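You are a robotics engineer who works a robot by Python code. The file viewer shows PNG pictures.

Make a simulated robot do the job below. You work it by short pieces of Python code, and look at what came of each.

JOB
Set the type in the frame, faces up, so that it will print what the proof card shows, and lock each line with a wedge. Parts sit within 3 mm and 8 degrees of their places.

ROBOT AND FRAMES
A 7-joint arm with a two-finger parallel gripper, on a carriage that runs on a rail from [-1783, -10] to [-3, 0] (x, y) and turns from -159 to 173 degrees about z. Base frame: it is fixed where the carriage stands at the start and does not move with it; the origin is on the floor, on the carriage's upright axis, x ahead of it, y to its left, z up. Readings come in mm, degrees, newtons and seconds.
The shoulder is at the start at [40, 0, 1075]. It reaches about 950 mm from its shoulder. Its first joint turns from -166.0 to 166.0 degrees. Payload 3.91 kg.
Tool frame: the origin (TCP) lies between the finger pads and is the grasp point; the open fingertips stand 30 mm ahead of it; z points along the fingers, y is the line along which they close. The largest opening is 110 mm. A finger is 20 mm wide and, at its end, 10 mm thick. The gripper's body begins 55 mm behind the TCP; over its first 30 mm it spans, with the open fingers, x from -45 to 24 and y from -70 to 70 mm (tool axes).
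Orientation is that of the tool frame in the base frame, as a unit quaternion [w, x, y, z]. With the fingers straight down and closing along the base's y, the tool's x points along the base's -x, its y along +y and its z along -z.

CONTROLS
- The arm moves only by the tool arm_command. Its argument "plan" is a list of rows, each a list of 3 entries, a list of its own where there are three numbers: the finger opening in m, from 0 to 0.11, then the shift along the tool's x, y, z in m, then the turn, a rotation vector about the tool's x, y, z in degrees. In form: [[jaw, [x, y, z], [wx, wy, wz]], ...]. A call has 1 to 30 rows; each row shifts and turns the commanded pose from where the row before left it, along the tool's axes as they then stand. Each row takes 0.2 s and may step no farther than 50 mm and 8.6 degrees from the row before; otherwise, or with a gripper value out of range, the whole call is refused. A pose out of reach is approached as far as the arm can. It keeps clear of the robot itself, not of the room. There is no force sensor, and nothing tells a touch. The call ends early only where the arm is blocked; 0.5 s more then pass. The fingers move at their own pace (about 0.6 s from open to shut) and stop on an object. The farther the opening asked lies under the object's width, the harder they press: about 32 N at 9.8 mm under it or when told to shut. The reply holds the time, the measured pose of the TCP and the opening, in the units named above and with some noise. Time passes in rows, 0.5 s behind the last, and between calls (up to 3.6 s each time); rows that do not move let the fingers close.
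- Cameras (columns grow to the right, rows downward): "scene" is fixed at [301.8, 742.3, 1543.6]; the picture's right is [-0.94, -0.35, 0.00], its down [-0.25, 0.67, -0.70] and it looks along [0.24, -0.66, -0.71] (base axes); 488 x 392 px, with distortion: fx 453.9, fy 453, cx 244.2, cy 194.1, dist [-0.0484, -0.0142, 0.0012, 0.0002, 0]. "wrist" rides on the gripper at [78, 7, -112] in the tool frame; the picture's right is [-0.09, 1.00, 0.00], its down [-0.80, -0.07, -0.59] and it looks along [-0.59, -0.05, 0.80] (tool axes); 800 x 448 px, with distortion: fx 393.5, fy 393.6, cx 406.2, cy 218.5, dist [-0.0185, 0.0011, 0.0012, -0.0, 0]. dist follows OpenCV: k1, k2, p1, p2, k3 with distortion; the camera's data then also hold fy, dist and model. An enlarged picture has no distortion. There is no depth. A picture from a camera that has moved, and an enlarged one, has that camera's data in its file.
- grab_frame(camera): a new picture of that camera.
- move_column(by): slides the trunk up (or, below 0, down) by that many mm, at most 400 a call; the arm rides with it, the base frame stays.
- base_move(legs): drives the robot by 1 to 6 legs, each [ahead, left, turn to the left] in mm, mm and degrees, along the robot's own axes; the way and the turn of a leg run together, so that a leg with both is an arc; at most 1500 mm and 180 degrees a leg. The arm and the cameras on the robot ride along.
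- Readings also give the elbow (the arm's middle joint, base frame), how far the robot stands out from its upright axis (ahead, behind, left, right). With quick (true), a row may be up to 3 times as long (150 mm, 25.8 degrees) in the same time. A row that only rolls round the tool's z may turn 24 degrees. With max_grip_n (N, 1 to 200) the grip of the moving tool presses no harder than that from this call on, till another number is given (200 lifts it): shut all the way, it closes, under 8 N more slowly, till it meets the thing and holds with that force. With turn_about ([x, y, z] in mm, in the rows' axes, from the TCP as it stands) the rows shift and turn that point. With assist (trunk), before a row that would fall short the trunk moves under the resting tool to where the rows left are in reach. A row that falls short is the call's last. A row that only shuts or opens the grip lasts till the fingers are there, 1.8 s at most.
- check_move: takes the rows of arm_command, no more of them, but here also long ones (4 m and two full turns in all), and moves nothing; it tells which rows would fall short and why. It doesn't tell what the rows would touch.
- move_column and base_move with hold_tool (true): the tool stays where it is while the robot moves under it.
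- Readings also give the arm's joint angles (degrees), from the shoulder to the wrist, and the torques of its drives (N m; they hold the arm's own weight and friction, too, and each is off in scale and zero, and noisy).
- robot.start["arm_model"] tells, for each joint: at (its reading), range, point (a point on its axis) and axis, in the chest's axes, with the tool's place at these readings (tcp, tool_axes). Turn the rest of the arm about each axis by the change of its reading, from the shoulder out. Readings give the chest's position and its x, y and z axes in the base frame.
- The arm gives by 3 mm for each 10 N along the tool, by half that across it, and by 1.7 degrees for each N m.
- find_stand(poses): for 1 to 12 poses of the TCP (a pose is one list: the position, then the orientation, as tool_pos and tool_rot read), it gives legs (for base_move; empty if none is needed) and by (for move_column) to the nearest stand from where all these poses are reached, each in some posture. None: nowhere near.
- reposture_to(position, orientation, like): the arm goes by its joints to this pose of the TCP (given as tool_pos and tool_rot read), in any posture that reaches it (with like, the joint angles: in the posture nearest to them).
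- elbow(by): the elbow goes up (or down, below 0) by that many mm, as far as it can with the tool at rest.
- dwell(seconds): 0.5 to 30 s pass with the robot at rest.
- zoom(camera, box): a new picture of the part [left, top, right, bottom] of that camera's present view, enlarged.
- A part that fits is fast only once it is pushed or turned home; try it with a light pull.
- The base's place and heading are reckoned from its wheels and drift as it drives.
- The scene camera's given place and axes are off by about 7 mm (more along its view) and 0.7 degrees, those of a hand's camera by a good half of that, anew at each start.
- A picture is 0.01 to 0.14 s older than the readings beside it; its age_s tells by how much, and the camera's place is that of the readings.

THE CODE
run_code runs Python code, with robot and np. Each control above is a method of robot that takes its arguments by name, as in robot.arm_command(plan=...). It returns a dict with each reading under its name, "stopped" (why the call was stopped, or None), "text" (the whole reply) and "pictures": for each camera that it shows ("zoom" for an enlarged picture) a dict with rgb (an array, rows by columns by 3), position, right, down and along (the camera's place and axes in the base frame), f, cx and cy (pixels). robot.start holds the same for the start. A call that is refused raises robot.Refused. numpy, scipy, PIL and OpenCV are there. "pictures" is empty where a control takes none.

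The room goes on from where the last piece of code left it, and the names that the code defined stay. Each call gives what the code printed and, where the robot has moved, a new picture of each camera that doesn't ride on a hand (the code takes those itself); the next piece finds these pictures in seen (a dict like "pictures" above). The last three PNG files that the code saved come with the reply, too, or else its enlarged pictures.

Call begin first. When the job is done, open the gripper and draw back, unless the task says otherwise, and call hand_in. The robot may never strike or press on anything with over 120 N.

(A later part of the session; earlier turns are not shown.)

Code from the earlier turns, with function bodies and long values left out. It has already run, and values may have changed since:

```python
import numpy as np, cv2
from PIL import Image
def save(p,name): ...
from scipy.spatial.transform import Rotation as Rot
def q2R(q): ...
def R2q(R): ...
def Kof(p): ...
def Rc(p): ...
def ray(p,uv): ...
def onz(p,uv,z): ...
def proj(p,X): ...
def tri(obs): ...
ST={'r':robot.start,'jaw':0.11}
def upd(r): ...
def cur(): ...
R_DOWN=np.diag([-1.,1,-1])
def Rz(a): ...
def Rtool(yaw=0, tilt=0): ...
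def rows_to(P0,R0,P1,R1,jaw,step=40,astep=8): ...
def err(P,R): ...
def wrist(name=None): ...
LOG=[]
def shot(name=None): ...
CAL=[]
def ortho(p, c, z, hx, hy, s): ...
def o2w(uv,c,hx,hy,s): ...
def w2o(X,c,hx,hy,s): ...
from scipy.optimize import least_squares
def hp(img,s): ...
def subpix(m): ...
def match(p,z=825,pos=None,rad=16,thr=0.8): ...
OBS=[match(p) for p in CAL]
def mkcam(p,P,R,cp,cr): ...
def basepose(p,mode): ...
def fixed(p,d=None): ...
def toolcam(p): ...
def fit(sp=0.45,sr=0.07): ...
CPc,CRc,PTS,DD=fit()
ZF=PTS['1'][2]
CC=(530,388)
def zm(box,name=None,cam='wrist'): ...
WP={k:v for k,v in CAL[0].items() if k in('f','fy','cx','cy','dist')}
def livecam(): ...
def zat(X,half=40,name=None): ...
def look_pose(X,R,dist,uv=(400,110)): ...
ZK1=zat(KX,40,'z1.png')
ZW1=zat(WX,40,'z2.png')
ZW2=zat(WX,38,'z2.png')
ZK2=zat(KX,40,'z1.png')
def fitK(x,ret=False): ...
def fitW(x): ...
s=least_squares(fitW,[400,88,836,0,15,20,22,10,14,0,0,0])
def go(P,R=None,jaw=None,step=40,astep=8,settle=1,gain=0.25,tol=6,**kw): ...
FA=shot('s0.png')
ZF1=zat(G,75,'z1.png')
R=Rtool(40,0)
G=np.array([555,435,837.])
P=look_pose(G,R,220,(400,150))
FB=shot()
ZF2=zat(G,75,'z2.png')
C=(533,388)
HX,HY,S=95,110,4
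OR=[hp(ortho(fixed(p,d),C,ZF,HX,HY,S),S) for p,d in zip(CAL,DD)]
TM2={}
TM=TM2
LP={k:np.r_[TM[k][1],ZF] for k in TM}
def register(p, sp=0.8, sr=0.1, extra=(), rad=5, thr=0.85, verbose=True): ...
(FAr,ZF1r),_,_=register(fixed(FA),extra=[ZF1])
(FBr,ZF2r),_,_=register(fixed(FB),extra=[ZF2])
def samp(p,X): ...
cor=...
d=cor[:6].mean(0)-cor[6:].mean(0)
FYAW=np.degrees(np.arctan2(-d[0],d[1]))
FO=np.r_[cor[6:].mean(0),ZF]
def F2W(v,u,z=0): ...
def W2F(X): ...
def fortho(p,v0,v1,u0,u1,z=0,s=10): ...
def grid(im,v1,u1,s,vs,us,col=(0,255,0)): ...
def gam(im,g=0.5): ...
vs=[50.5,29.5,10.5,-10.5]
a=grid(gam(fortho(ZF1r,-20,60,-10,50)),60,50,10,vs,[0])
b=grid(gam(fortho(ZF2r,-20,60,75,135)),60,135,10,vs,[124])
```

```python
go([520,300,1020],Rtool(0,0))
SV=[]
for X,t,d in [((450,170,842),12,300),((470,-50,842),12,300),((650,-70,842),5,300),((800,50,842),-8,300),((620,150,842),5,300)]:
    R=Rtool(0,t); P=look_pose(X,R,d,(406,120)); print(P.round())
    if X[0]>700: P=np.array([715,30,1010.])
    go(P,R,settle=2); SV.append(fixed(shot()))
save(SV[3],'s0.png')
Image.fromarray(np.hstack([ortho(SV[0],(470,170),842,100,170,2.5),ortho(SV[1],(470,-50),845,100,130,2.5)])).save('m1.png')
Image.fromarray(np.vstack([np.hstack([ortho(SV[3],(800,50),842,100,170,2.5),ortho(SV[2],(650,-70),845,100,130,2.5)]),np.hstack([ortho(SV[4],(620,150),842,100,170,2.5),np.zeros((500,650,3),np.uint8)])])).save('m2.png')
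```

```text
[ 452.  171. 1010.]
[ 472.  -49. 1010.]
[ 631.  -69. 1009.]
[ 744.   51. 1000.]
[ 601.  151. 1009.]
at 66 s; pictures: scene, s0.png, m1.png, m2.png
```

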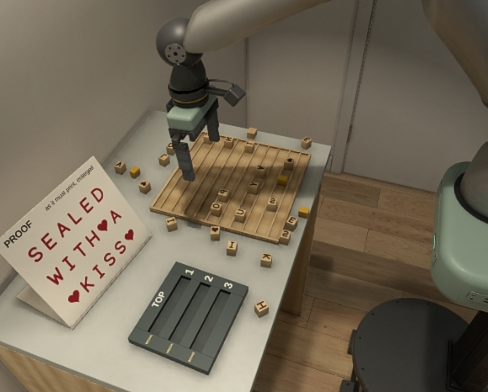

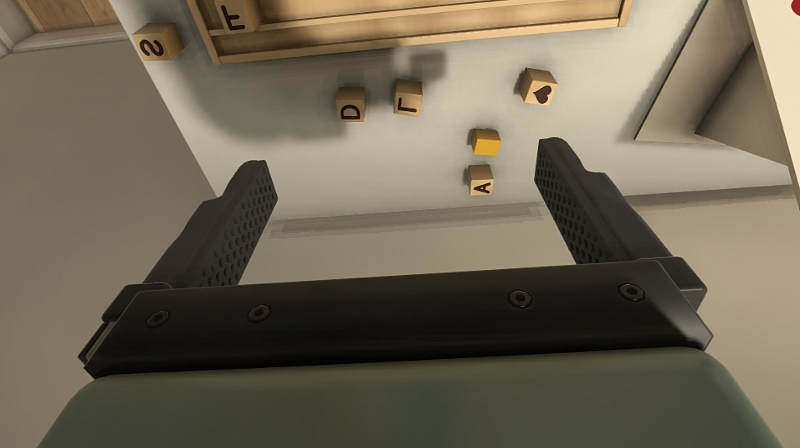

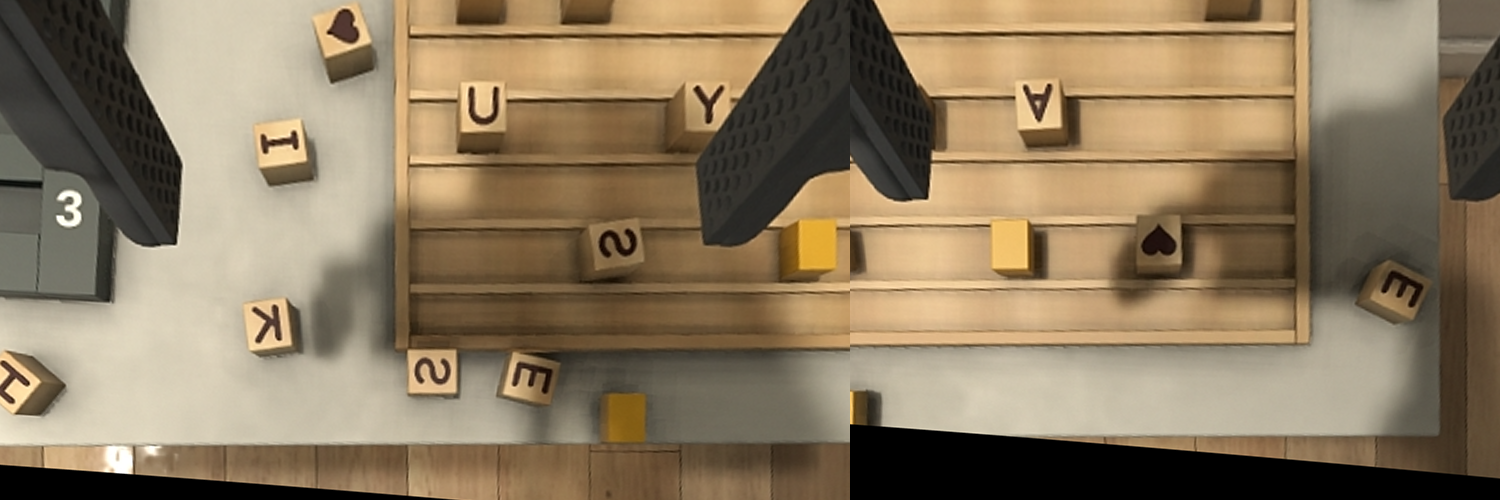

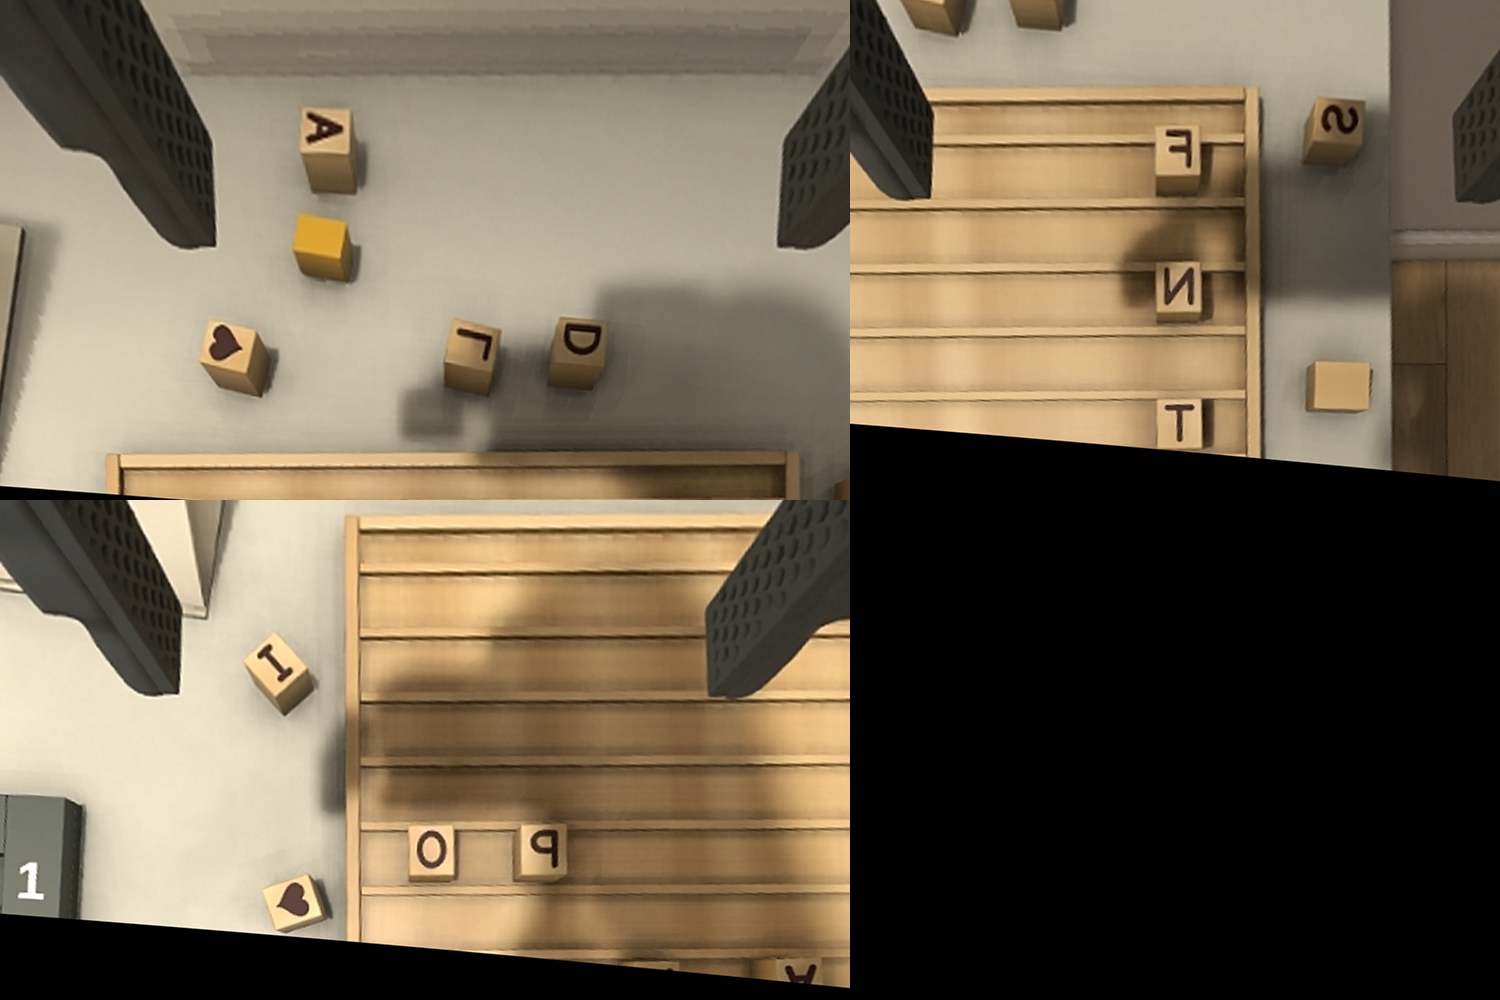

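```python
from scipy.optimize import minimize
from scipy.ndimage import map_coordinates
ZT=819.6
PC={'H2':(559.6,202.8,842,-75),'I1':(512.8,228,842,97),'K':(440.8,233,842,7),'S3':(421.2,166.8,842,90),'E2':(419.2,127.2,842,82),'S2':(472.5,94,847,97),
'H':(417,336,842,50),'A1':(528.8,4.4,847,182),'H1':(473.6,-43.6,847,180),'E1':(454,-140.8,842,65),'A2':(848.4,89.6,842,-90),'H3':(763,130,842,80),'L':(762.8,30.4,842,78),'D':(764.4,-12.4,842,85),
'S1':(702,-135.6,842,85),'T':(580.8,-72.4,847,0),'I2':(655,210.8,842,35),'w1':(472.4,16,844,0),'w2':(403.5,88.3,839,0),'w3':(806,92,839,83)}
TYPE=(19.5,17.5,22.0); WEDGE=(19.6,14.7,13.4)
def box_edges(c,M,dims,cam):
    # c: centre of the top face, M: axes (top of letter, left, up)
    l,w,h=dims; E=[]
    cen=c-M[:,2]*h/2; hs=np.array([l,w,h])/2
    vis={(a,s):(s*M[:,a])@(cam-(cen+s*hs[a]*M[:,a]))>0.03*np.linalg.norm(cam-cen) for a in range(3) for s in(-1,1)}
    for a in range(3):
        b,d=[i for i in range(3) if i!=a]
        for sb in(-1,1):
            for sd in(-1,1):
                if vis[(b,sb)] or vis[(d,sd)]:
                    m=np.zeros(3); m[b]=sb*hs[b]; m[d]=sd*hs[d]; e=np.zeros(3); e[a]=hs[a]
                    kind='top' if (d==2 and sd==1) else ('bot' if d==2 else 'vert')
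                    E.append((m-e-[0,0,h/2],m+e-[0,0,h/2],kind))
    return E
def fproj(p,X):
    c=(X-np.array(p['position']))@Rc(p); return np.stack([p['f']*c[...,0]/c[...,2]+p['cx'],p['f']*c[...,1]/c[...,2]+p['cy']],-1)
def grads(p,sig):
    g=cv2.GaussianBlur(np.log(p['rgb'].astype(np.float32)+12),(0,0),sig)
    return cv2.Sobel(g,cv2.CV_32F,1,0)/8*sig*2.5,cv2.Sobel(g,cv2.CV_32F,0,1)/8*sig*2.5
def escore(p,G,A,B,wt,g0=0.25):
    # A,B: (...,n,3) edge ends
    t=np.linspace(.12,.88,12)[:,None]
    a=fproj(p,A);b=fproj(p,B); n=(b-a)[...,::-1]*[1,-1]; n/=np.linalg.norm(n,axis=-1,keepdims=True)+1e-9
    uv=a[...,None,:]*(1-t)+b[...,None,:]*t; sh=uv.shape[:-1]
    U=uv.reshape(-1,12,2).astype(np.float32); out=[]
    for i in range(0,len(U),30000):
        out.append([cv2.remap(g,U[i:i+30000,:,0],U[i:i+30000,:,1],cv2.INTER_LINEAR) for g in G])
    gx=np.concatenate([o[0] for o in out]).reshape(sh+(3,)); gy=np.concatenate([o[1] for o in out]).reshape(sh+(3,))
    gn=gx*n[...,None,None,0]+gy*n[...,None,None,1]; gt=-gx*n[...,None,None,1]+gy*n[...,None,None,0]
    m=np.maximum(np.linalg.norm(gn,axis=-1)-np.linalg.norm(gt,axis=-1),0)
    return ((m/(m+g0)).mean(-1)*wt).sum(-1)/wt.sum()
def fitbox(p,x0,dims=TYPE,rad=5,arad=12,freez=False,nobot=False,name=None):
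    x0=np.array(x0,float); E=box_edges(x0[:3],Rz(x0[3]),dims,np.array(p['position']))
    if nobot: E=[e for e in E if e[2]!='bot']
    A=np.array([e[0] for e in E]);B=np.array([e[1] for e in E]); wt=np.array([{'top':1,'bot':.6,'vert':.6}[e[2]] for e in E])
    ppm=p['f']/np.linalg.norm(x0[:3]-p['position'])
    def sc(X,G):
        X=np.atleast_2d(X); M=Rot.from_euler('z',X[:,3:4],degrees=True).as_matrix()
        return escore(p,G,np.einsum('kij,nj->kni',M,A)+X[:,None,:3],np.einsum('kij,nj->kni',M,B)+X[:,None,:3],wt)
    def gridd(c,rs,ss):
        ax=[c[i]+(np.arange(-rs[i],rs[i]+1e-6,ss[i]) if rs[i] else np.zeros(1)) for i in range(4)]
        return np.stack(np.meshgrid(*ax,indexing='ij'),-1).reshape(-1,4)
    G=grads(p,0.45*ppm); X=gridd(x0,(rad,rad,0,arad),(.5,.5,1,3)); x=X[np.argmax(sc(X,G))]
    G=grads(p,0.2*ppm); X=gridd(x,(.9,.9,1.5 if freez else 0,3),(.15,.15,.5,.75)); x=X[np.argmax(sc(X,G))]
    X=gridd(x,(.2,.2,.4 if freez else 0,.8),(.05,.05,.2,.2)); s=sc(X,G); x=X[np.argmax(s)]
    im=gam(p['rgb'],0.7).copy(); M=Rz(x[3])
    for a,b in zip(A,B):
        for q in fproj(p,np.linspace(M@a+x[:3],M@b+x[:3],10)): cv2.circle(im,tuple(np.round(q).astype(int).tolist()),1,(0,255,0),-1)
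    q=fproj(p,np.array([x[:3]+M[:,0]*11,x[:3]+M[:,0]*14])).round().astype(int).tolist(); cv2.arrowedLine(im,tuple(q[0]),tuple(q[1]),(0,255,255),2,tipLength=.4)
    if name: Image.fromarray(im).save(name)
    return x,float(s.max()),im
import time
t=time.time(); x,s,im=fitbox(ZK2,(441,235,841.8,2),name='z1.png'); print(x,s,time.time()-t)
x,s,im=fitbox(ZK1,(441,235,841.8,2),name='z2.png'); print(x,s)
def check(P,R):
    rv=np.degrees(Rot.from_matrix(ST['R'].T@R).as_rotvec())
    return robot.check_move(plan=[[ST['jaw'],(ST['R'].T@(np.array(P)-ST['P'])/1000).tolist(),rv.tolist()]])['text']
for P,R in [((763,130,863),Rtool(-10,0)),((763,130,900),Rtool(-10,0)),((765,-12,863),Rtool(-5,0)),((838,90,860),Rtool(0,-25)),((838,90,900),Rtool(0,-30)),((800,92,860),Rtool(-7,-18))]: print(P,check(P,R))
```

```text
[440.05 233.6  841.8    7.6 ] 0.4335093404729588 0.6745316982269287
[440.55 233.75 841.8    8.2 ] 0.55767532638923
(763, 130, 863) every row is in reach
(763, 130, 900) every row is in reach
(765, -12, 863) every row is in reach
(838, 90, 860) every row is in reach
(838, 90, 900) every row is in reach
(800, 92, 860) every row is in reach
at 66 s; pictures: scene, z1.png, z2.png
```

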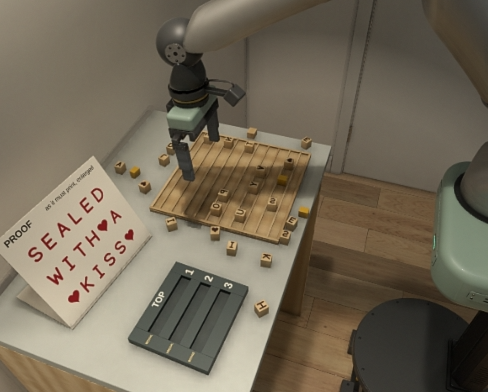

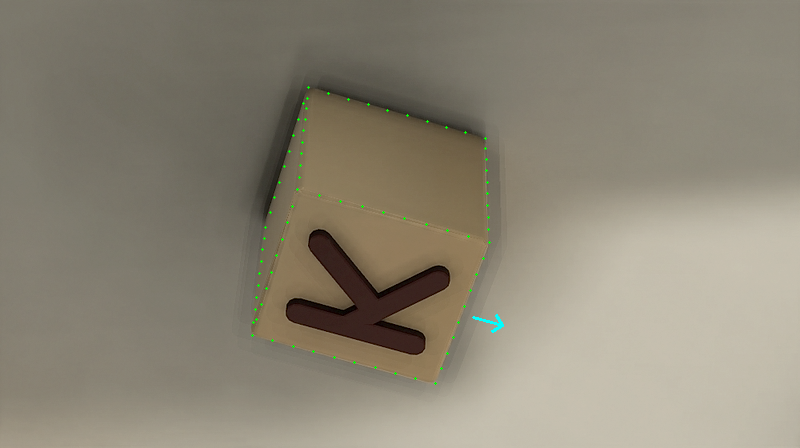

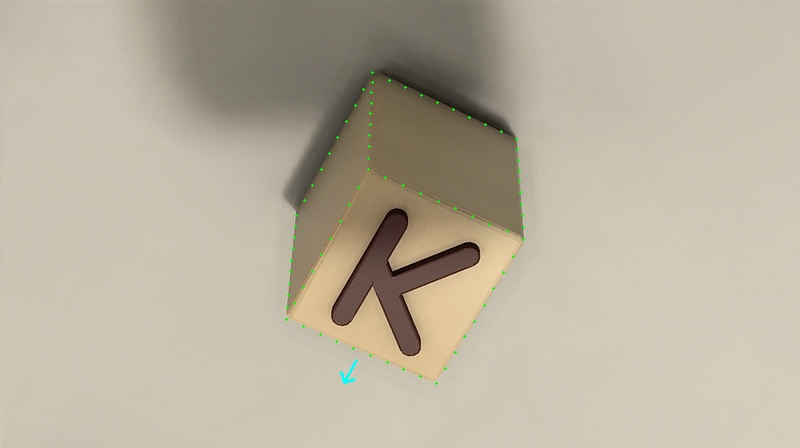

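```python
X=np.array(PC['S2'][:3])
go([470,100,960],Rtool(7,0),jaw=0.06)
R=Rtool(7,20); P=look_pose(X,R,200,(406,90)); print(P); go(P,R,settle=2); shot(); Za=zat(X,38,'z1.png')
R=Rtool(7,-8); P=look_pose(X,R,205,(406,170)); print(P); go(P,R,settle=2); shot(); Zb=zat(X,38)
res=[]
for z in (845,847,849,851):
    xa,sa,ia=fitbox(Za,(X[0],X[1],z,97),nobot=True); xb,sb,ib=fitbox(Zb,(X[0],X[1],z,97),nobot=True); print(xa,sa,xb,sb); res.append((np.linalg.norm(xa[:2]-xb[:2]),xa,ib))
_,xa,ib=min(res,key=lambda r:r[0]); Image.fromarray(ib).save('z2.png')
def face(p,x,dz=1.0,s=20,hw=12):
    g=(hw-(np.arange(2*hw*s)+.5)/s); V,U=np.meshgrid(g,g,indexing='ij')
    return samp(p,np.array(x[:3])+np.stack([V,U,np.full_like(V,dz)],-1)@Rz(x[3]).T)
f=face(Za,xa); Image.fromarray(np.hstack([f,f[::-1,::-1],(f//2+f[::-1,::-1]//2)])).save('m.png')
```

```text
[515.45892073  96.0403439  913.14842421]
[443.88975783  90.48648209 909.19363937]
[469.75  95.05 845.    98.5 ] 0.6297546626037226 [474.15  95.35 845.    99.65] 0.4966696727619069
[470.05  95.15 847.    98.85] 0.6523047485784393 [472.6   95.3  847.    99.25] 0.581660777562028
[470.1  95.2 849.   98.7] 0.6698991884660831 [471.1  95.2 849.   98.7] 0.6149012159216503
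[470.2  95.2 851.   98.7] 0.6564392565293135 [469.6   94.9  851.    97.35] 0.5850656606184695
at 70 s; pictures: scene, z1.png, z2.png, m.png
```

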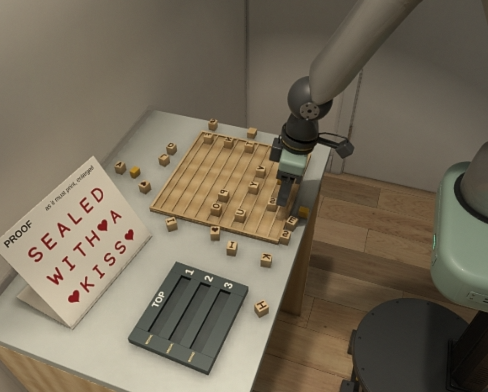

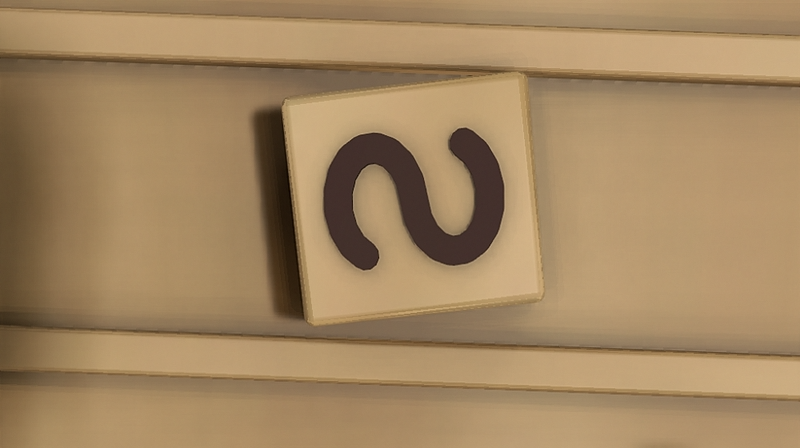

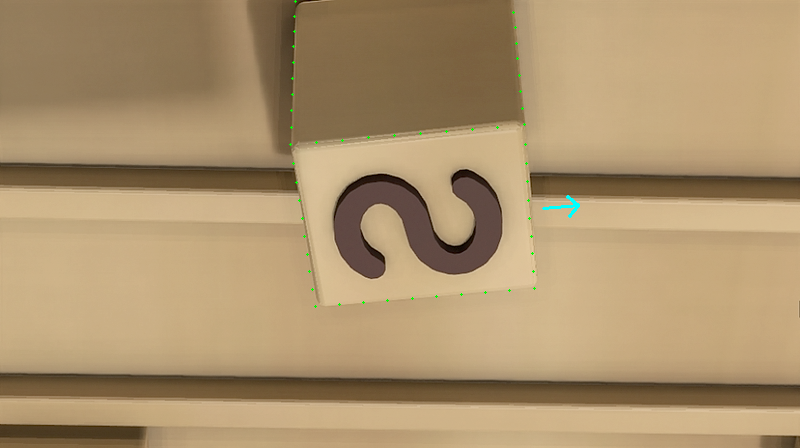

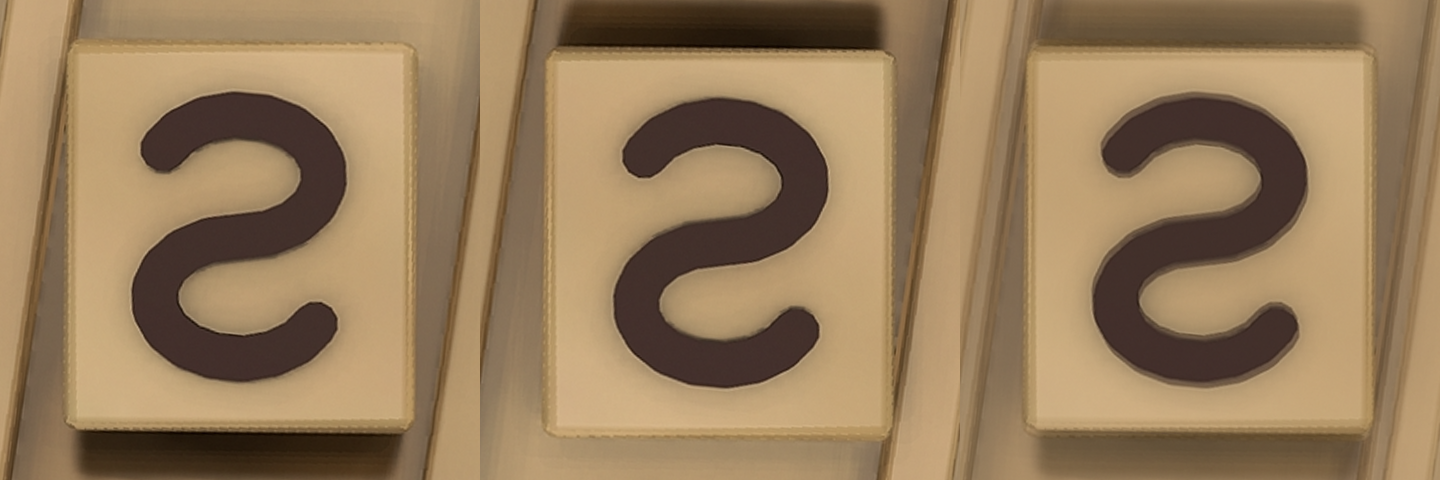

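```python
for k in ('S2','A1','H1','T'): PC[k]=PC[k][:2]+(850.0,PC[k][3])
PC['S2']=(470.2,95.2,850,98.7); PC['A1']=(526.5,4.4,850,182); PC['H1']=(472.5,-43.6,850,180); PC['T']=(580,-72.4,850,0); PC['w1']=(471.5,16,848,0)
TYPE=(19.55,17.55,22.0)
GD=9.0   # fingertips below the top of the piece
SAFE=935
def wrap(a): return (a+180)%360-180
def travel(P,R,jaw=None,z=SAFE):
    P=np.array(P,float); P0=ST['P']
    if P0[2]<z-3: go([P0[0],P0[1],z],None,settle=0,gain=0)
    # turn by way of yaw 0, so that the wrist never wraps
    y0=np.degrees(np.arctan2(-ST['Rt'][0,1],ST['Rt'][1,1])); y1=np.degrees(np.arctan2(-R[0,1],R[1,1]))
    top=np.array([P[0],P[1],max(z,P[2])])
    if abs(y1-y0)>150: go((ST['P']+top)/2,Rtool((y0+y1)/2,0),jaw,settle=0,gain=0)
    go(top,R,jaw,settle=0 if P[2]<z else 2)
    if P[2]<z: go(P,R,jaw,step=25,settle=2)
def gpose(x,side,off=2.5,gd=GD,tilt=0):
    R=Rtool(wrap(x[3]+90*side),tilt); tip=np.array(x[:3])+Rz(x[3])[:,1]*off-[0,0,gd]
    return tip-R[:,2]*30,R
HOLD={}
def hover(k,side,dims=TYPE,off=2.5,jaw=0.031,up=28,rad=5,arad=12,nobot=None,name='z1.png',tilt=0,gd=GD):
    x=PC[k]; P,R=gpose(x,side,off,gd,tilt); travel(P+[0,0,up],R,jaw)
    z=zat(np.array(x[:3])-[0,0,6],42)
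    x,s,im=fitbox(z,x,dims,rad,arad,nobot=(x[2]>845 or dims!=TYPE) if nobot is None else nobot,name=name); print(k,'fit',x.round(2),round(s,2),'shift',(x-PC[k]).round(1),ST['r']['joint angles'])
    PC[k]=tuple(x); HOLD.update(k=k,side=side,dims=dims,off=off,tilt=tilt,gd=gd,im=im); return x,s
def descend(name='z2.png'):
    h=HOLD; P,R=gpose(PC[h['k']],h['side'],h['off'],h['gd'],h['tilt'])
    go(P+[0,0,16],R,step=20,settle=1,gain=0); go(P,R,step=8,settle=2,gain=0); print('down',LOG[-1][2])
    z=zat(np.array(PC[h['k']][:3])-[0,0,6],50,name); return z
hover('S2',+1); z=descend(); shot('s0.png')
```

```text
S2 fit [470.35  96.2  850.    97.95] 0.64 shift [ 0.1  1.   0.  -0.8] [-47.1, 36.1, -42.2, 119.4, 38.9, 38.9, 150.1]
down (array([ 0.3, -1.3, -0.5]), array([ 0.01, -0.11,  0.19]))
at 79 s; pictures: scene, z1.png, z2.png, s0.png
```

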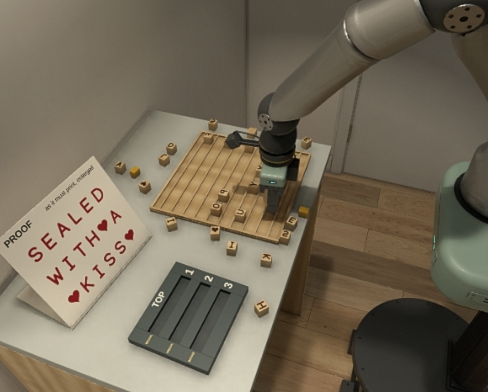

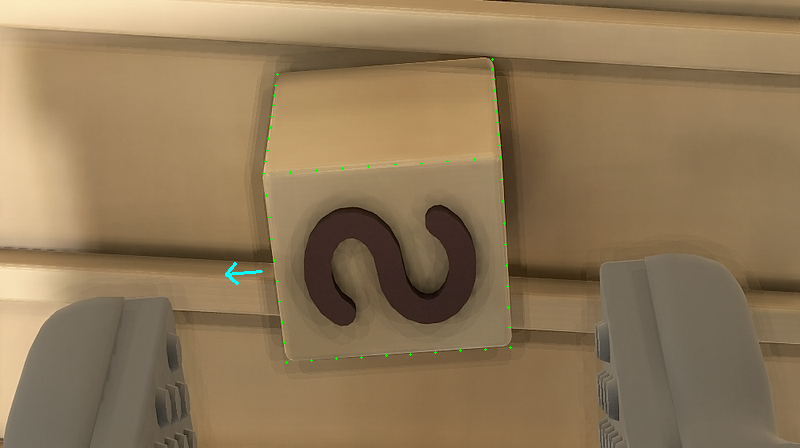

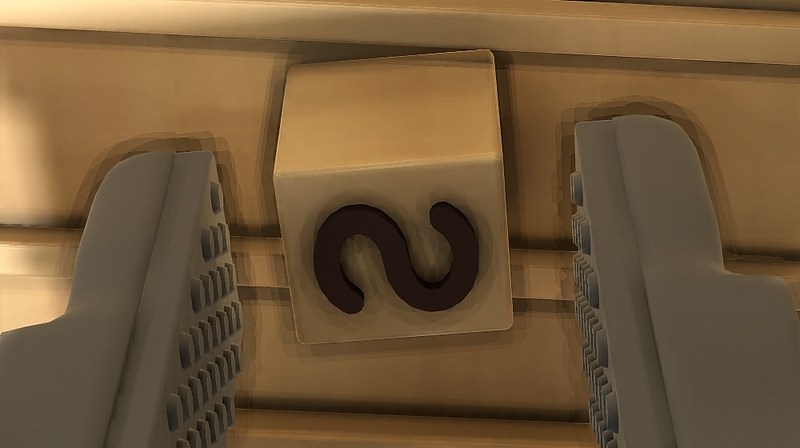

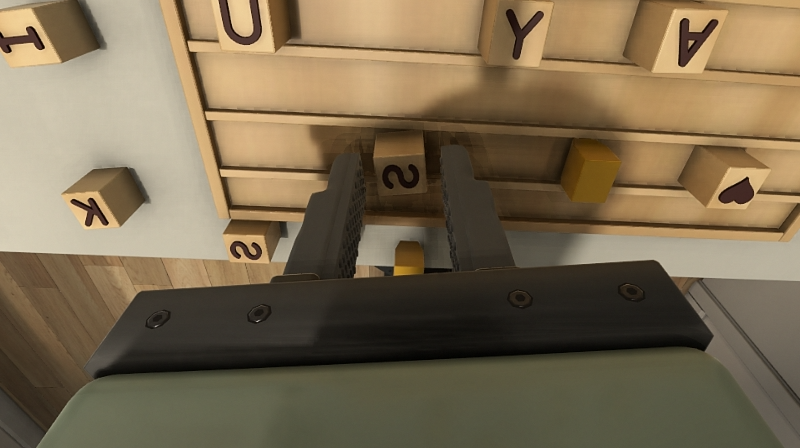

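```python
def jaw(j,n=2,**kw):
    ST['jaw']=j; r=upd(robot.arm_command(plan=[[j,[0,0,0],[0,0,0]]]*n,**kw)); return r['finger_gap']
def heldfit(dims=TYPE,x0=None,name='z2.png',gd=GD):
    # the held piece in a frame with the TCP at the origin and the tool at yaw 0
    X=ST['P']+ST['R']@np.array([0,0,27.]); z=zat(X,45); q=mkcam(z,np.zeros(3),R_DOWN,CPc,CRc)
    if x0 is None: x0=(0,0,-30+gd,90)
    x,s,im=fitbox(q,x0,dims,rad=4,arad=3,freez=True,nobot=(dims!=TYPE),name=name); HOLD['im2']=im; HOLD['q']=q
    return x,s
def grab(j=0.012,lift=35):
    g=jaw(j,4); P=ST['P'].copy(); go(P+[0,0,12],None,step=6,settle=0,gain=0); go(P+[0,0,lift],None,step=15,settle=2,gain=0)
    print('gap',g,ST['r']['finger_gap'])
grab(); x,s=heldfit(); print(x,s); shot('s0.png')
```

```text
gap 18.8 18.8
[ -2.1   -0.15 -21.7   89.05] 0.6583389729138444
at 81 s; pictures: scene, z2.png, s0.png
```

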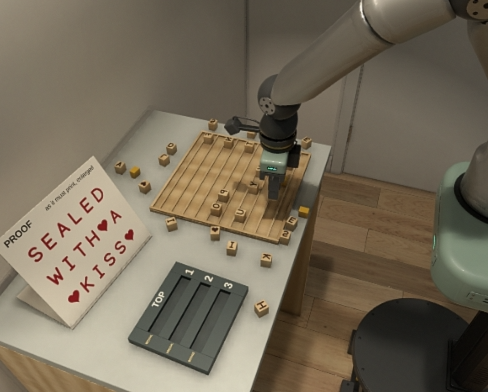

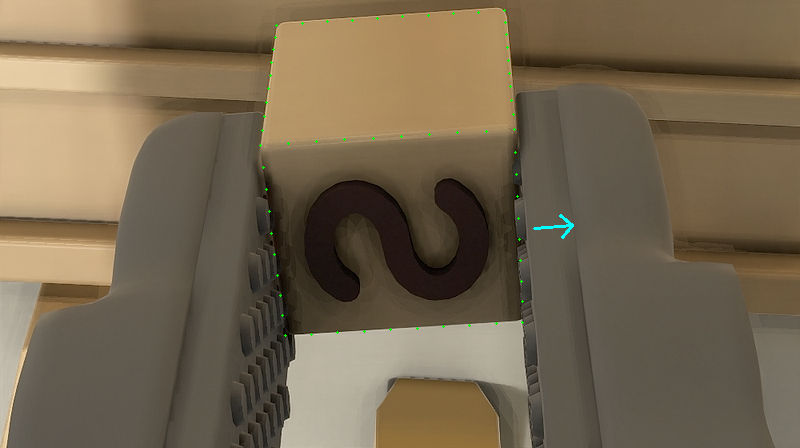

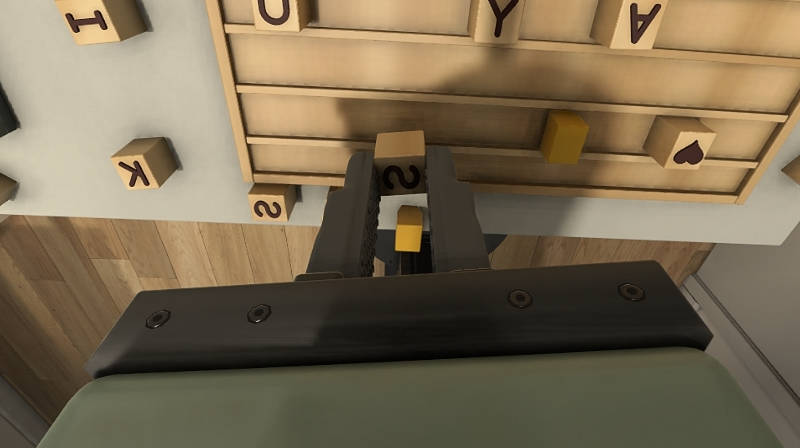

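```python
FD=9.4
LV={1:39.9,2:0.0,3:-39.9}
def slot_u(k): return 116.2 if k==6 else 9.3+18.05*k
def sethold(x,zprior=None):
    zprior=-30+HOLD['gd'] if zprior is None else zprior
    cam=R_DOWN@CPc; c=np.array(x[:3]); zz=0.35*c[2]+0.65*zprior
    c=cam+(c-cam)*(zz-cam[2])/(c[2]-cam[2]); HOLD['c']=c; HOLD['a']=90+0.5*(x[3]-90); print('held',c.round(2),round(x[3],1))
def ppose(line,u,zb,side,h=22.0):
    # zb: height of the piece's foot over the frame's top
    psi=wrap(FYAW-HOLD['a']+(180 if side>0 else 0)); top=F2W(LV[line],u,zb+h)
    return top-Rz(psi)@HOLD['c'],Rtool(psi,0)
def where(name=None,h=22.0):
    p=fixed(shot()); (q,),x,n=register(p,sp=0.8,sr=0.1,verbose=True)
    R=Rc(q)@CRc.T; P=q['position']-R@CPc; M=R@R_DOWN.T
    top=P+M@HOLD['c']; foot=P+M@(HOLD['c']-[0,0,h]); d=M@Rz(HOLD['a'])[:,0]
    a=(np.degrees(np.arctan2(d[1],d[0]))-FYAW+90)%180-90
    if name: save(p,name)
    return W2F(foot),a,n,q,P
sethold(x)
P,R=ppose(1,slot_u(0)+2.5,22,-1); travel(P,R); f,a,n,q,Pt=where('s0.png'); print(f.round(2),a,n,Pt-P)
P,R=ppose(1,slot_u(0)+2.5,3,-1); go(P,R,step=10,settle=2,gain=0); f,a,n,q,Pt=where('s1.png'); print(f.round(2),a,n,Pt-P)
z=zat(F2W(LV[1],slot_u(0),0),70,'z1.png')
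```

```text
held [ -2.36  -0.12 -21.25] 89.0
reg [['2', '3']] [-0.35 -0.16  0.13 -0.01  0.01 -0.03] rms 0.13
[39.93 11.92 21.07] -0.06286636041858173 2 [ 0.09625477  0.0810843  -0.93642027]
reg [['3']] [ 0.01 -0.25  0.14 -0.01  0.    0.01] rms 0.02
[39.58 11.82  2.21] -0.0562572409103268 1 [-0.28820149 -0.05392837 -0.79754611]
at 86 s; pictures: scene, s0.png, s1.png, z1.png
```

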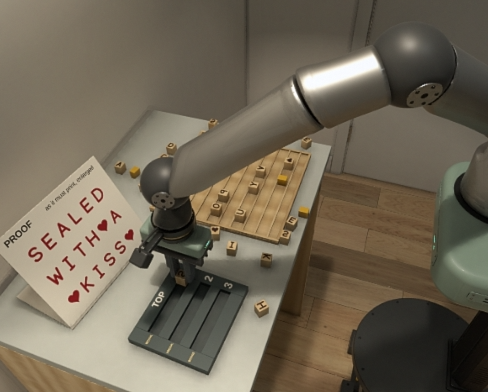

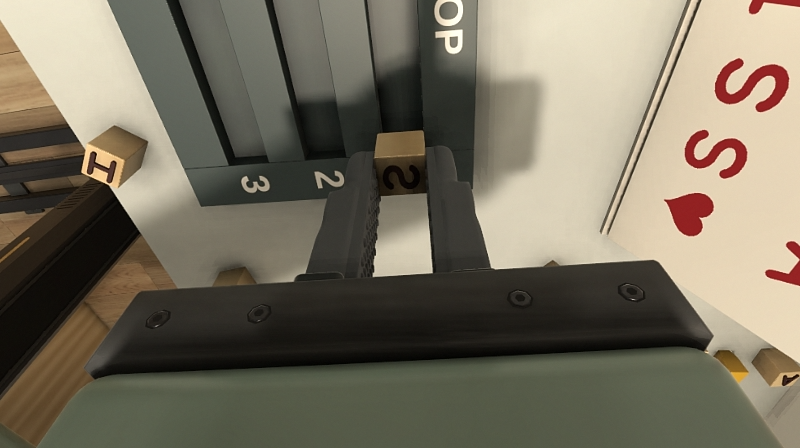

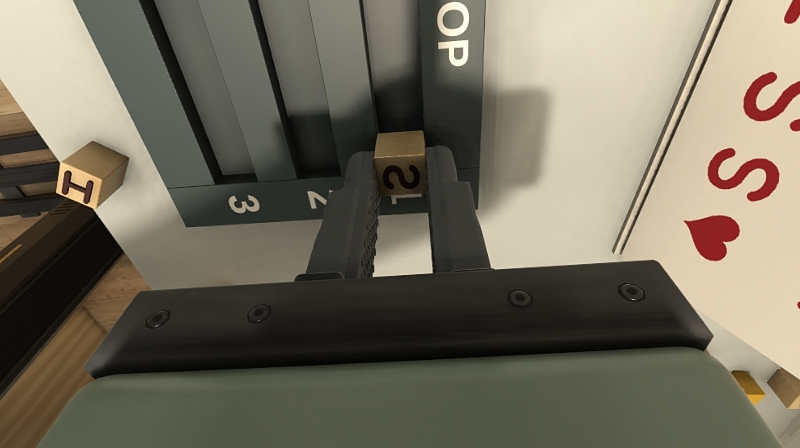

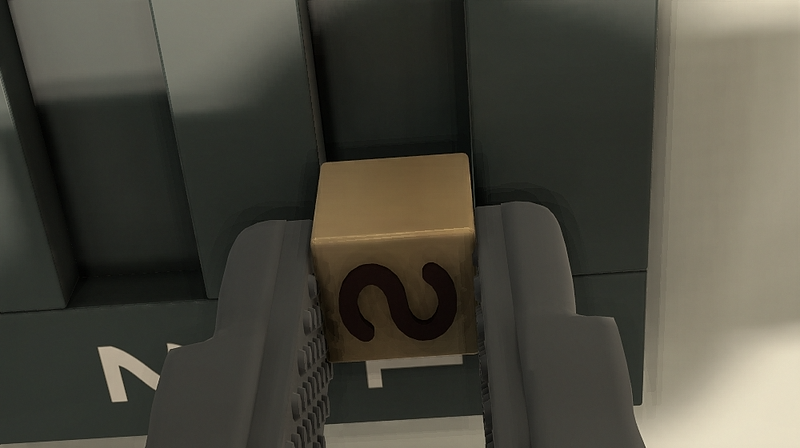

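```python
print(W2F(np.c_[o2w([(115,30),(1142,83),(1095,970),(70,917)],CC,85,100,6),np.full(4,ZF)]).round(2))
EL={'vt':(0,74.3,-22,146),'vb':(0,-74.0,-22,146),'un':(1,-24.0,-72,72),'uw':(1,147.7,-72,72)}
for l in LV: EL[f'g{l}a']=(0,LV[l]+10.45,2,122); EL[f'g{l}b']=(0,LV[l]-10.45,2,122)
PLACED={}
def occl(p,held=True):
    m=np.zeros((448,800),np.uint8); tc=toolcam(WP); g=ST['r']['finger_gap']/2
    cv2.fillPoly(m,[np.array([(0,448),(0,370),(70,345),(100,280),(690,250),(720,330),(800,380),(800,448)])],1)
    def hull(cam,pts): cv2.fillConvexPoly(m,cv2.convexHull(np.clip(proj(cam,pts),-2000,2000).round().astype(np.int32)),1)
    for s in(-1,1): hull(tc,[(x,s*y,z) for x in(-12,12) for y,z in((g-2,31),(g+13,31),(g+19,10),(g+21,-40),(g-2,-40))])
    if held: hull(tc,[(x,y,z) for x in(-14,14) for y in(-11,11) for z in(18,45)])
    for (l,k) in PLACED: hull(p,[F2W(LV[l]+a,slot_u(k)+b,z) for a in(-11,11) for b in(-11,11) for z in(0,14)])
    return cv2.dilate(m,np.ones((5,5),np.uint8))
def edges(p,mask,rad=1.6):
    out=[]; cam=W2F(p['position']); o=np.arange(-rad-.5,rad+.51,.1)
    for k,(ax,val,a,b) in EL.items():
        if k[0] in 'vu' and (cam[ax]-val)*np.sign(val)>-3: continue
        for t in np.arange(a+4,b-3,8):
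            A,Bv=np.meshgrid(val+o,t+np.linspace(-3.5,3.5,15),indexing='ij')
            X=np.stack([A,Bv,0*A] if ax==0 else [Bv,A,0*A],-1)@Rz(FYAW).T+FO
            uv=proj(p,X[::5,::7].reshape(-1,3)).round().astype(int)
            if uv.min()<3 or uv[:,0].max()>796 or uv[:,1].max()>444 or mask[uv[:,1],uv[:,0]].any(): continue
            pr=np.log(samp(p,X).astype(float).mean((1,2))+10); g=np.abs(pr[4:]-pr[:-4]); i=np.argmax(g)
            if g[i]<0.12 or i<2 or i>len(g)-3: continue
            w=np.maximum(g-0.6*g[i],0)*(np.abs(np.arange(len(g))-i)<6); e=val+(o[2:-2]*w).sum()/w.sum()
            out.append((k,ax,e,proj(p,F2W(e,t) if ax==0 else F2W(t,e))[0]))
    return out
def mv(z,x):
    q=dict(z); M=Rot.from_rotvec(np.radians(x[3:])).as_matrix()
    q['position']=z['position']+x[:3]; q['right'],q['down'],q['along']=(M@Rc(z)).T; return q
acc={}
ST_gap=ST['r']['finger_gap']; ST['r']['finger_gap']=110
for p in CAL+[FA,FB]:
    (q,),_,n=register(fixed(p),verbose=False)
    if n>=5:
        for k,ax,e,uv in edges(q,occl(q,False)): acc.setdefault(k,[]).append(e)
ST['r']['finger_gap']=ST_gap
for k in acc: print(k,len(acc[k]),np.median(acc[k]).round(2),np.percentile(acc[k],[16,84]).round(2),EL[k][1])
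```

```text
[[ 74.42 147.24   0.  ]
 [ 74.1  -24.16   0.  ]
 [-73.94 -23.67   0.  ]
 [-73.6  147.39   0.  ]]
vt 178 74.33 [74.05 74.57] 74.3
un 101 -23.64 [-23.74 -23.49] -24.0
uw 108 147.67 [147.44 147.87] 147.7
g1a 142 50.11 [49.84 50.37] 50.349999999999994
g1b 98 29.33 [29.06 29.5 ] 29.45
g2a 141 10.49 [10.26 10.83] 10.45
g2b 108 -10.37 [-10.68 -10.01] -10.45
g3a 116 -29.1 [-29.62 -28.6 ] -29.45
g3b 107 -49.99 [-50.44 -49.65] -50.349999999999994
vb 66 -74.13 [-74.23 -73.95] -74.0
at 86 s; pictures: none, as the robot has not moved
```

```python
LV={1:39.9,2:0.1,3:-39.7}
EL={'vt':(0,74.33,-22,146),'vb':(0,-74.13,-22,146),'un':(1,-23.65,-72,72),'uw':(1,147.67,-72,72)}
for l in LV: EL[f'g{l}a']=(0,LV[l]+10.45,2,122); EL[f'g{l}b']=(0,LV[l]-10.45,2,122)
def register2(p,held=True,sp=0.6,sr=0.08):
    o=match(p,ZF,None,5,0.85); (q,),x0,_=register(p,verbose=False)
    E=edges(q,occl(q,held))
    uv=np.array([e[3] for e in E]); ax=np.array([e[1] for e in E]); val=np.array([EL[e[0]][1] for e in E]); sg=np.array([0.45 if e[0][0]=='g' else 0.2 for e in E])
    def res(x):
        q=mv(p,x); out=[x[:3]/sp,x[3:]/sr]
        if o: out.append(((proj(q,[LP[k] for k in o])-np.array(list(o.values())))/0.15).ravel())
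        if len(E): out.append((W2F(onz(q,uv,ZF))[np.arange(len(E)),ax]-val)/sg)
        return np.concatenate(out)
    s=least_squares(res,x0,loss='soft_l1',f_scale=1.5)
    sd=np.sqrt(np.diag(np.linalg.inv(s.jac.T@s.jac)))
    return mv(p,s.x),s.x,(list(o),len(E),np.sqrt(np.mean(s.fun[6:]**2)).round(2))
def where(name=None,h=22.0,v=True):
    p=fixed(shot()); q,x,info=register2(p)
    R=Rc(q)@CRc.T; P=q['position']-R@CPc; M=R@R_DOWN.T
    foot=P+M@(HOLD['c']-[0,0,h]); d=M@Rz(HOLD['a'])[:,0]
    a=(np.degrees(np.arctan2(d[1],d[0]))-FYAW+90)%180-90
    if name: save(p,name)
    f=W2F(foot)
    if v: print(' foot',f.round(2),'yaw',round(a,2),'reg',x.round(2),info,'tq',ST['r']['joint torques'][1],ST['r']['joint torques'][3])
    return f,a,q
def nudge(dv,du,dz,da=0,step=5,settle=2):
    go(ST['P']+Rz(FYAW)@np.array([dv,du,dz],float),Rz(da)@ST['R'],step=step,settle=settle,gain=0)
f,a,q=where()
nudge(LV[1]-f[0],0,0); f,a,q=where()
nudge(0,0,-5); f,a,q=where(); zat(F2W(LV[1],slot_u(0),0),70,'z1.png')
```

```text
foot [39.63 12.09  2.79] yaw 0.12 reg [-0.12 -0.02  0.76  0.01  0.02  0.19] (['3'], 68, np.float64(0.77)) tq -34.9 -8.78
 foot [40.08 11.15  2.94] yaw 0.13 reg [-0.45  0.02 -0.02  0.04  0.01  0.15] (['3'], 68, np.float64(0.78)) tq -34.46 -9.2
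 foot [39.72 11.54 -1.9 ] yaw 0.14 reg [-0.89  0.11  0.72  0.03  0.06  0.17] (['3'], 68, np.float64(0.77)) tq -34.8 -8.56
at 88 s; pictures: scene, z1.png
```

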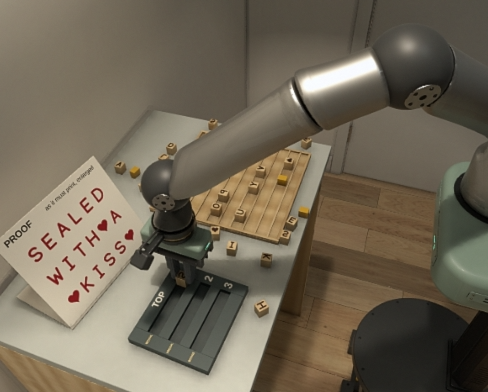

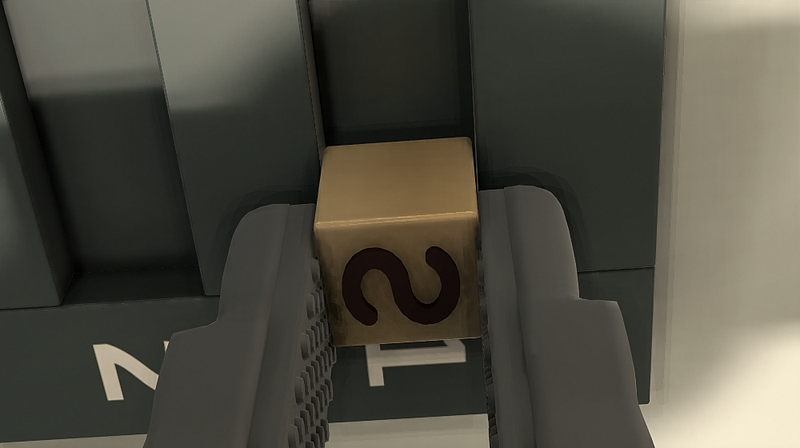

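```python
nudge(0,0,-8.6-f[2],step=4); f,a,q=where()
nudge(0,slot_u(0)+0.1-f[1],0); f,a,q=where()
nudge(0,0,-FD-0.1-f[2]); f,a,q=where()
zat(F2W(LV[1],slot_u(0),0),70,'z1.png')
```

```text
foot [40.27 12.06 -8.47] yaw 0.22 reg [-0.03  0.42  0.35  0.01  0.04  0.26] (['1', '3'], 66, np.float64(0.74)) tq -35.07 -8.71
 foot [40.21  9.05 -8.64] yaw 0.15 reg [ 0.01 -0.08  1.1   0.03  0.    0.18] (['3'], 68, np.float64(0.85)) tq -34.83 -9.02
 foot [40.23  9.01 -8.88] yaw 0.13 reg [ 0.07 -0.08  1.34  0.02  0.01  0.17] (['3'], 67, np.float64(0.84)) tq -33.44 -8.43
at 90 s; pictures: scene, z1.png
```

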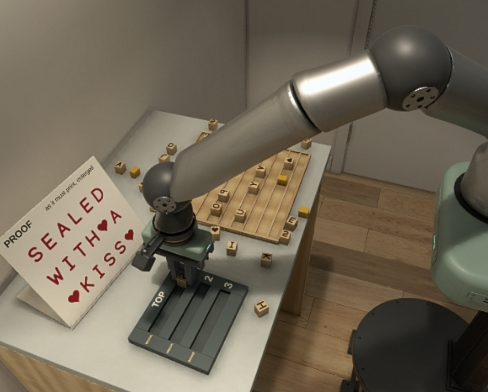

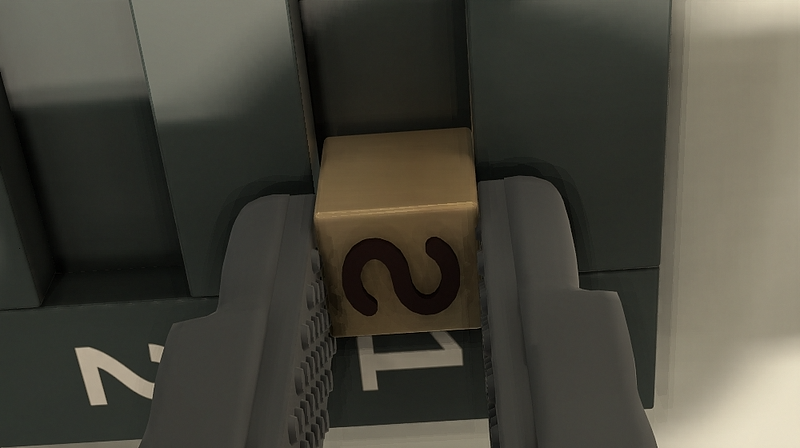

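```python
FD=9.0
def release(line,k,j=0.0265,up=38,dims=TYPE,top=13.0,name='z1.png'):
    jaw(j,3); P=ST['P'].copy(); go(P+[0,0,14],None,step=7,settle=0,gain=0); go(P+[0,0,up],None,step=15,settle=2,gain=0)
    PLACED[(line,k)]=HOLD['k']
    p=fixed(shot()); X=F2W(LV[line],slot_u(k),top); z=zat(X,48)
    q,x,info=register2(p,held=False); z=mv(z,x)
    x,s,im=fitbox(z,np.r_[X,FYAW],dims,rad=3,arad=3,nobot=True,name=name); HOLD['im3']=im
    f=W2F(x[:3]); print('placed',HOLD['k'],(line,k),'dv %.2f du %.2f yaw %.1f score %.2f'%(f[0]-LV[line],f[1]-slot_u(k),x[3]-FYAW,s))
release(1,0)
```

```text
placed S2 (1, 0) dv 0.50 du 0.02 yaw -0.4 score 0.79
at 93 s; pictures: scene, z1.png
```

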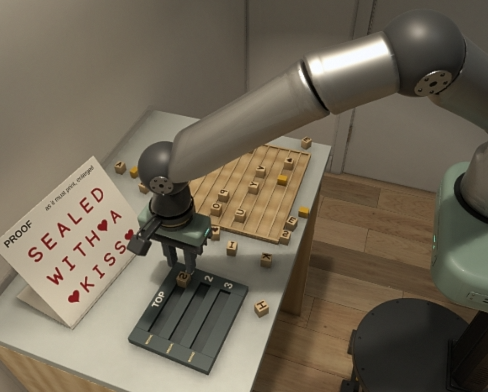

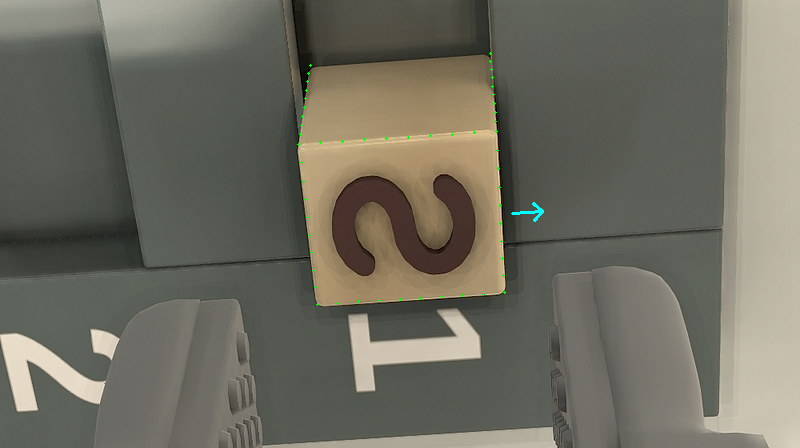

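```python
def place(line,k,side=None,du=3.0,rel=True):
    side=HOLD['side'] if side is None else side
    u=slot_u(k); P,R=ppose(line,u+du,22,side); travel(P,R)
    f,a,q=where(); assert abs(f[0]-LV[line])<3 and abs(f[1]-u-du)<3
    nudge(LV[line]-f[0],u+du-f[1],2.6-f[2],-a if abs(a)>0.4 else 0,step=8)
    for i in range(4):
        f,a,q=where()
        if abs(f[0]-LV[line])<0.3 and f[1]>u+du-1.3: break
        nudge(0.9*(LV[line]-f[0]),u+du-f[1] if f[1]<u+du-1 else 0,0)
    nudge(0,0,-2.5-f[2],step=3); f,a,q=where()
    if f[2]>-1.4:
        nudge(0,0,5); raise RuntimeError('did not enter')
    nudge(0,0,-8.3-f[2],step=4); f,a,q=where(v=False)
    assert f[2]<-7.2,f
    nudge(0,u+0.15-f[1],0,step=2); f,a,q=where()
    if abs(f[1]-u)>0.5: nudge(0,0.8*(u-f[1]),0); f,a,q=where()
    nudge(0,0,-FD-0.2-f[2]); f,a,q=where()
    if rel: release(line,k,name='z3.png')
def pick(k,side,**kw):
    x,s=hover(k,side,**kw); assert s>0.35
    descend(None); grab(); assert 17<ST['r']['finger_gap']<21
    x,s=heldfit(HOLD['dims'],x0=(2.5*0,0,-30+HOLD['gd'],90)); print(s); sethold(x)
def sheet(*ims,name='m.png'):
    Image.fromarray(np.hstack([im[:,150:650] for im in ims])).save(name)
pick('E1',-1)
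```

```text
E1 fit [ 452.35 -137.7   842.     62.2 ] 0.16 shift [-1.6  3.1  0.  -2.8] [10.1, 29.8, -10.3, 120.2, 10.3, 30.8, -2.8]
Traceback (most recent call last):
  File "code32", line 26, in <module>
    pick('E1',-1)
    ~~~~^^^^^^^^^
  File "code32", line 21, in pick
    x,s=hover(k,side,**kw); assert s>0.35
                                   ^^^^^^
AssertionError
at 97 s; pictures: scene, z1.png
```

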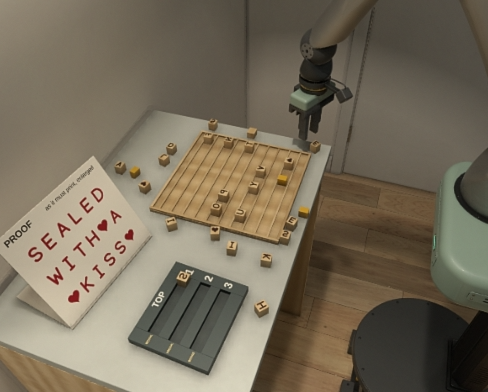

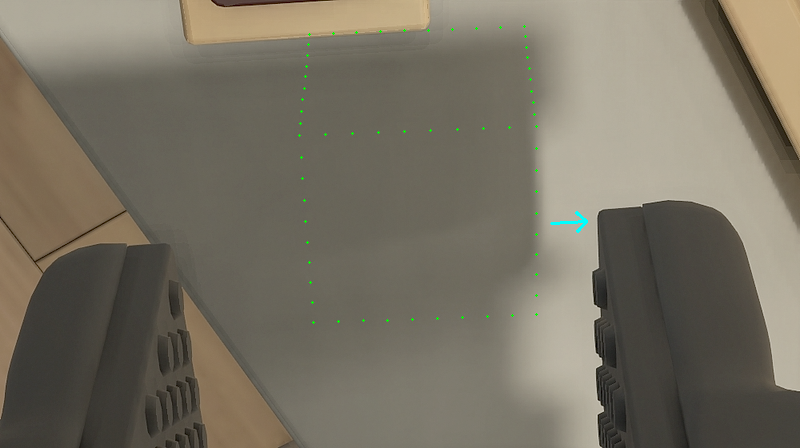

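```python
for l in LOG[-4:]: print(l[0].round(1),l[2],l[3])
print(ST['r']['text'])
shot('s0.png')
R=Rtool(0,8); go([440,-120,960],R,settle=2); p=fixed(shot('s1.png'))
Image.fromarray(ortho(p,(450,-110),842,70,80,5)).save('m.png')
```

```text
[568.9 330.2 908.8] (array([ 0.1, -0.7, -0.2]), array([ 0.08,  0.08, -0.06])) [-45.7, 50.9, -23.0, 77.5, 21.7, 55.9, 110.6]
[568.9 330.2 935. ] (array([-0.3, -1.5, -0.3]), array([ 0.08,  0.08, -0.06])) [-46.0, 48.9, -23.6, 76.9, 20.9, 58.4, 111.1]
[ 451.7 -139.7  935. ] (array([-1.8,  0.1, -0.3]), array([ 0.22, -0.05, -0.07])) [9.0, 24.3, -11.8, 119.5, 8.5, 36.9, -1.6]
[ 451.7 -139.7  891. ] (array([-0.8, -0.6, -0.4]), array([ 0.09, -0.14, -0.18])) [10.1, 29.8, -10.3, 120.2, 10.3, 30.8, -2.8]
time: 97.3
tool_pos: [450.9, -140.3, 890.6]
tool_rot: [0.001, 0.218, 0.976, 0.001]
finger_gap: 30.7
joint angles: [10.1, 29.8, -10.3, 120.2, 10.3, 30.8, -2.8]
joint torques: [0.43, -24.65, -1.34, -6.49, -0.09, -0.03, -0.03]
elbow: [258.9, -43.7, 1384.6]
joints allow a turn about the tool's z of: [220.0, -230.0]
trunk travel left (down, up): [-520.0, 70.0]
robot x, y, heading: [0.7, -2.3, 0.1]
stands out: [510.0, 1994.0, 252.0, 209.0]
chest position: [-0.8, -0.5, 1074.9]
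chest axes: [[1.0, 0.0, 0.0001], [0.0, 1.0, -0.0001], [-0.0001, 0.0001, 1.0]]
at 99 s; pictures: scene, s0.png, s1.png, m.png
```

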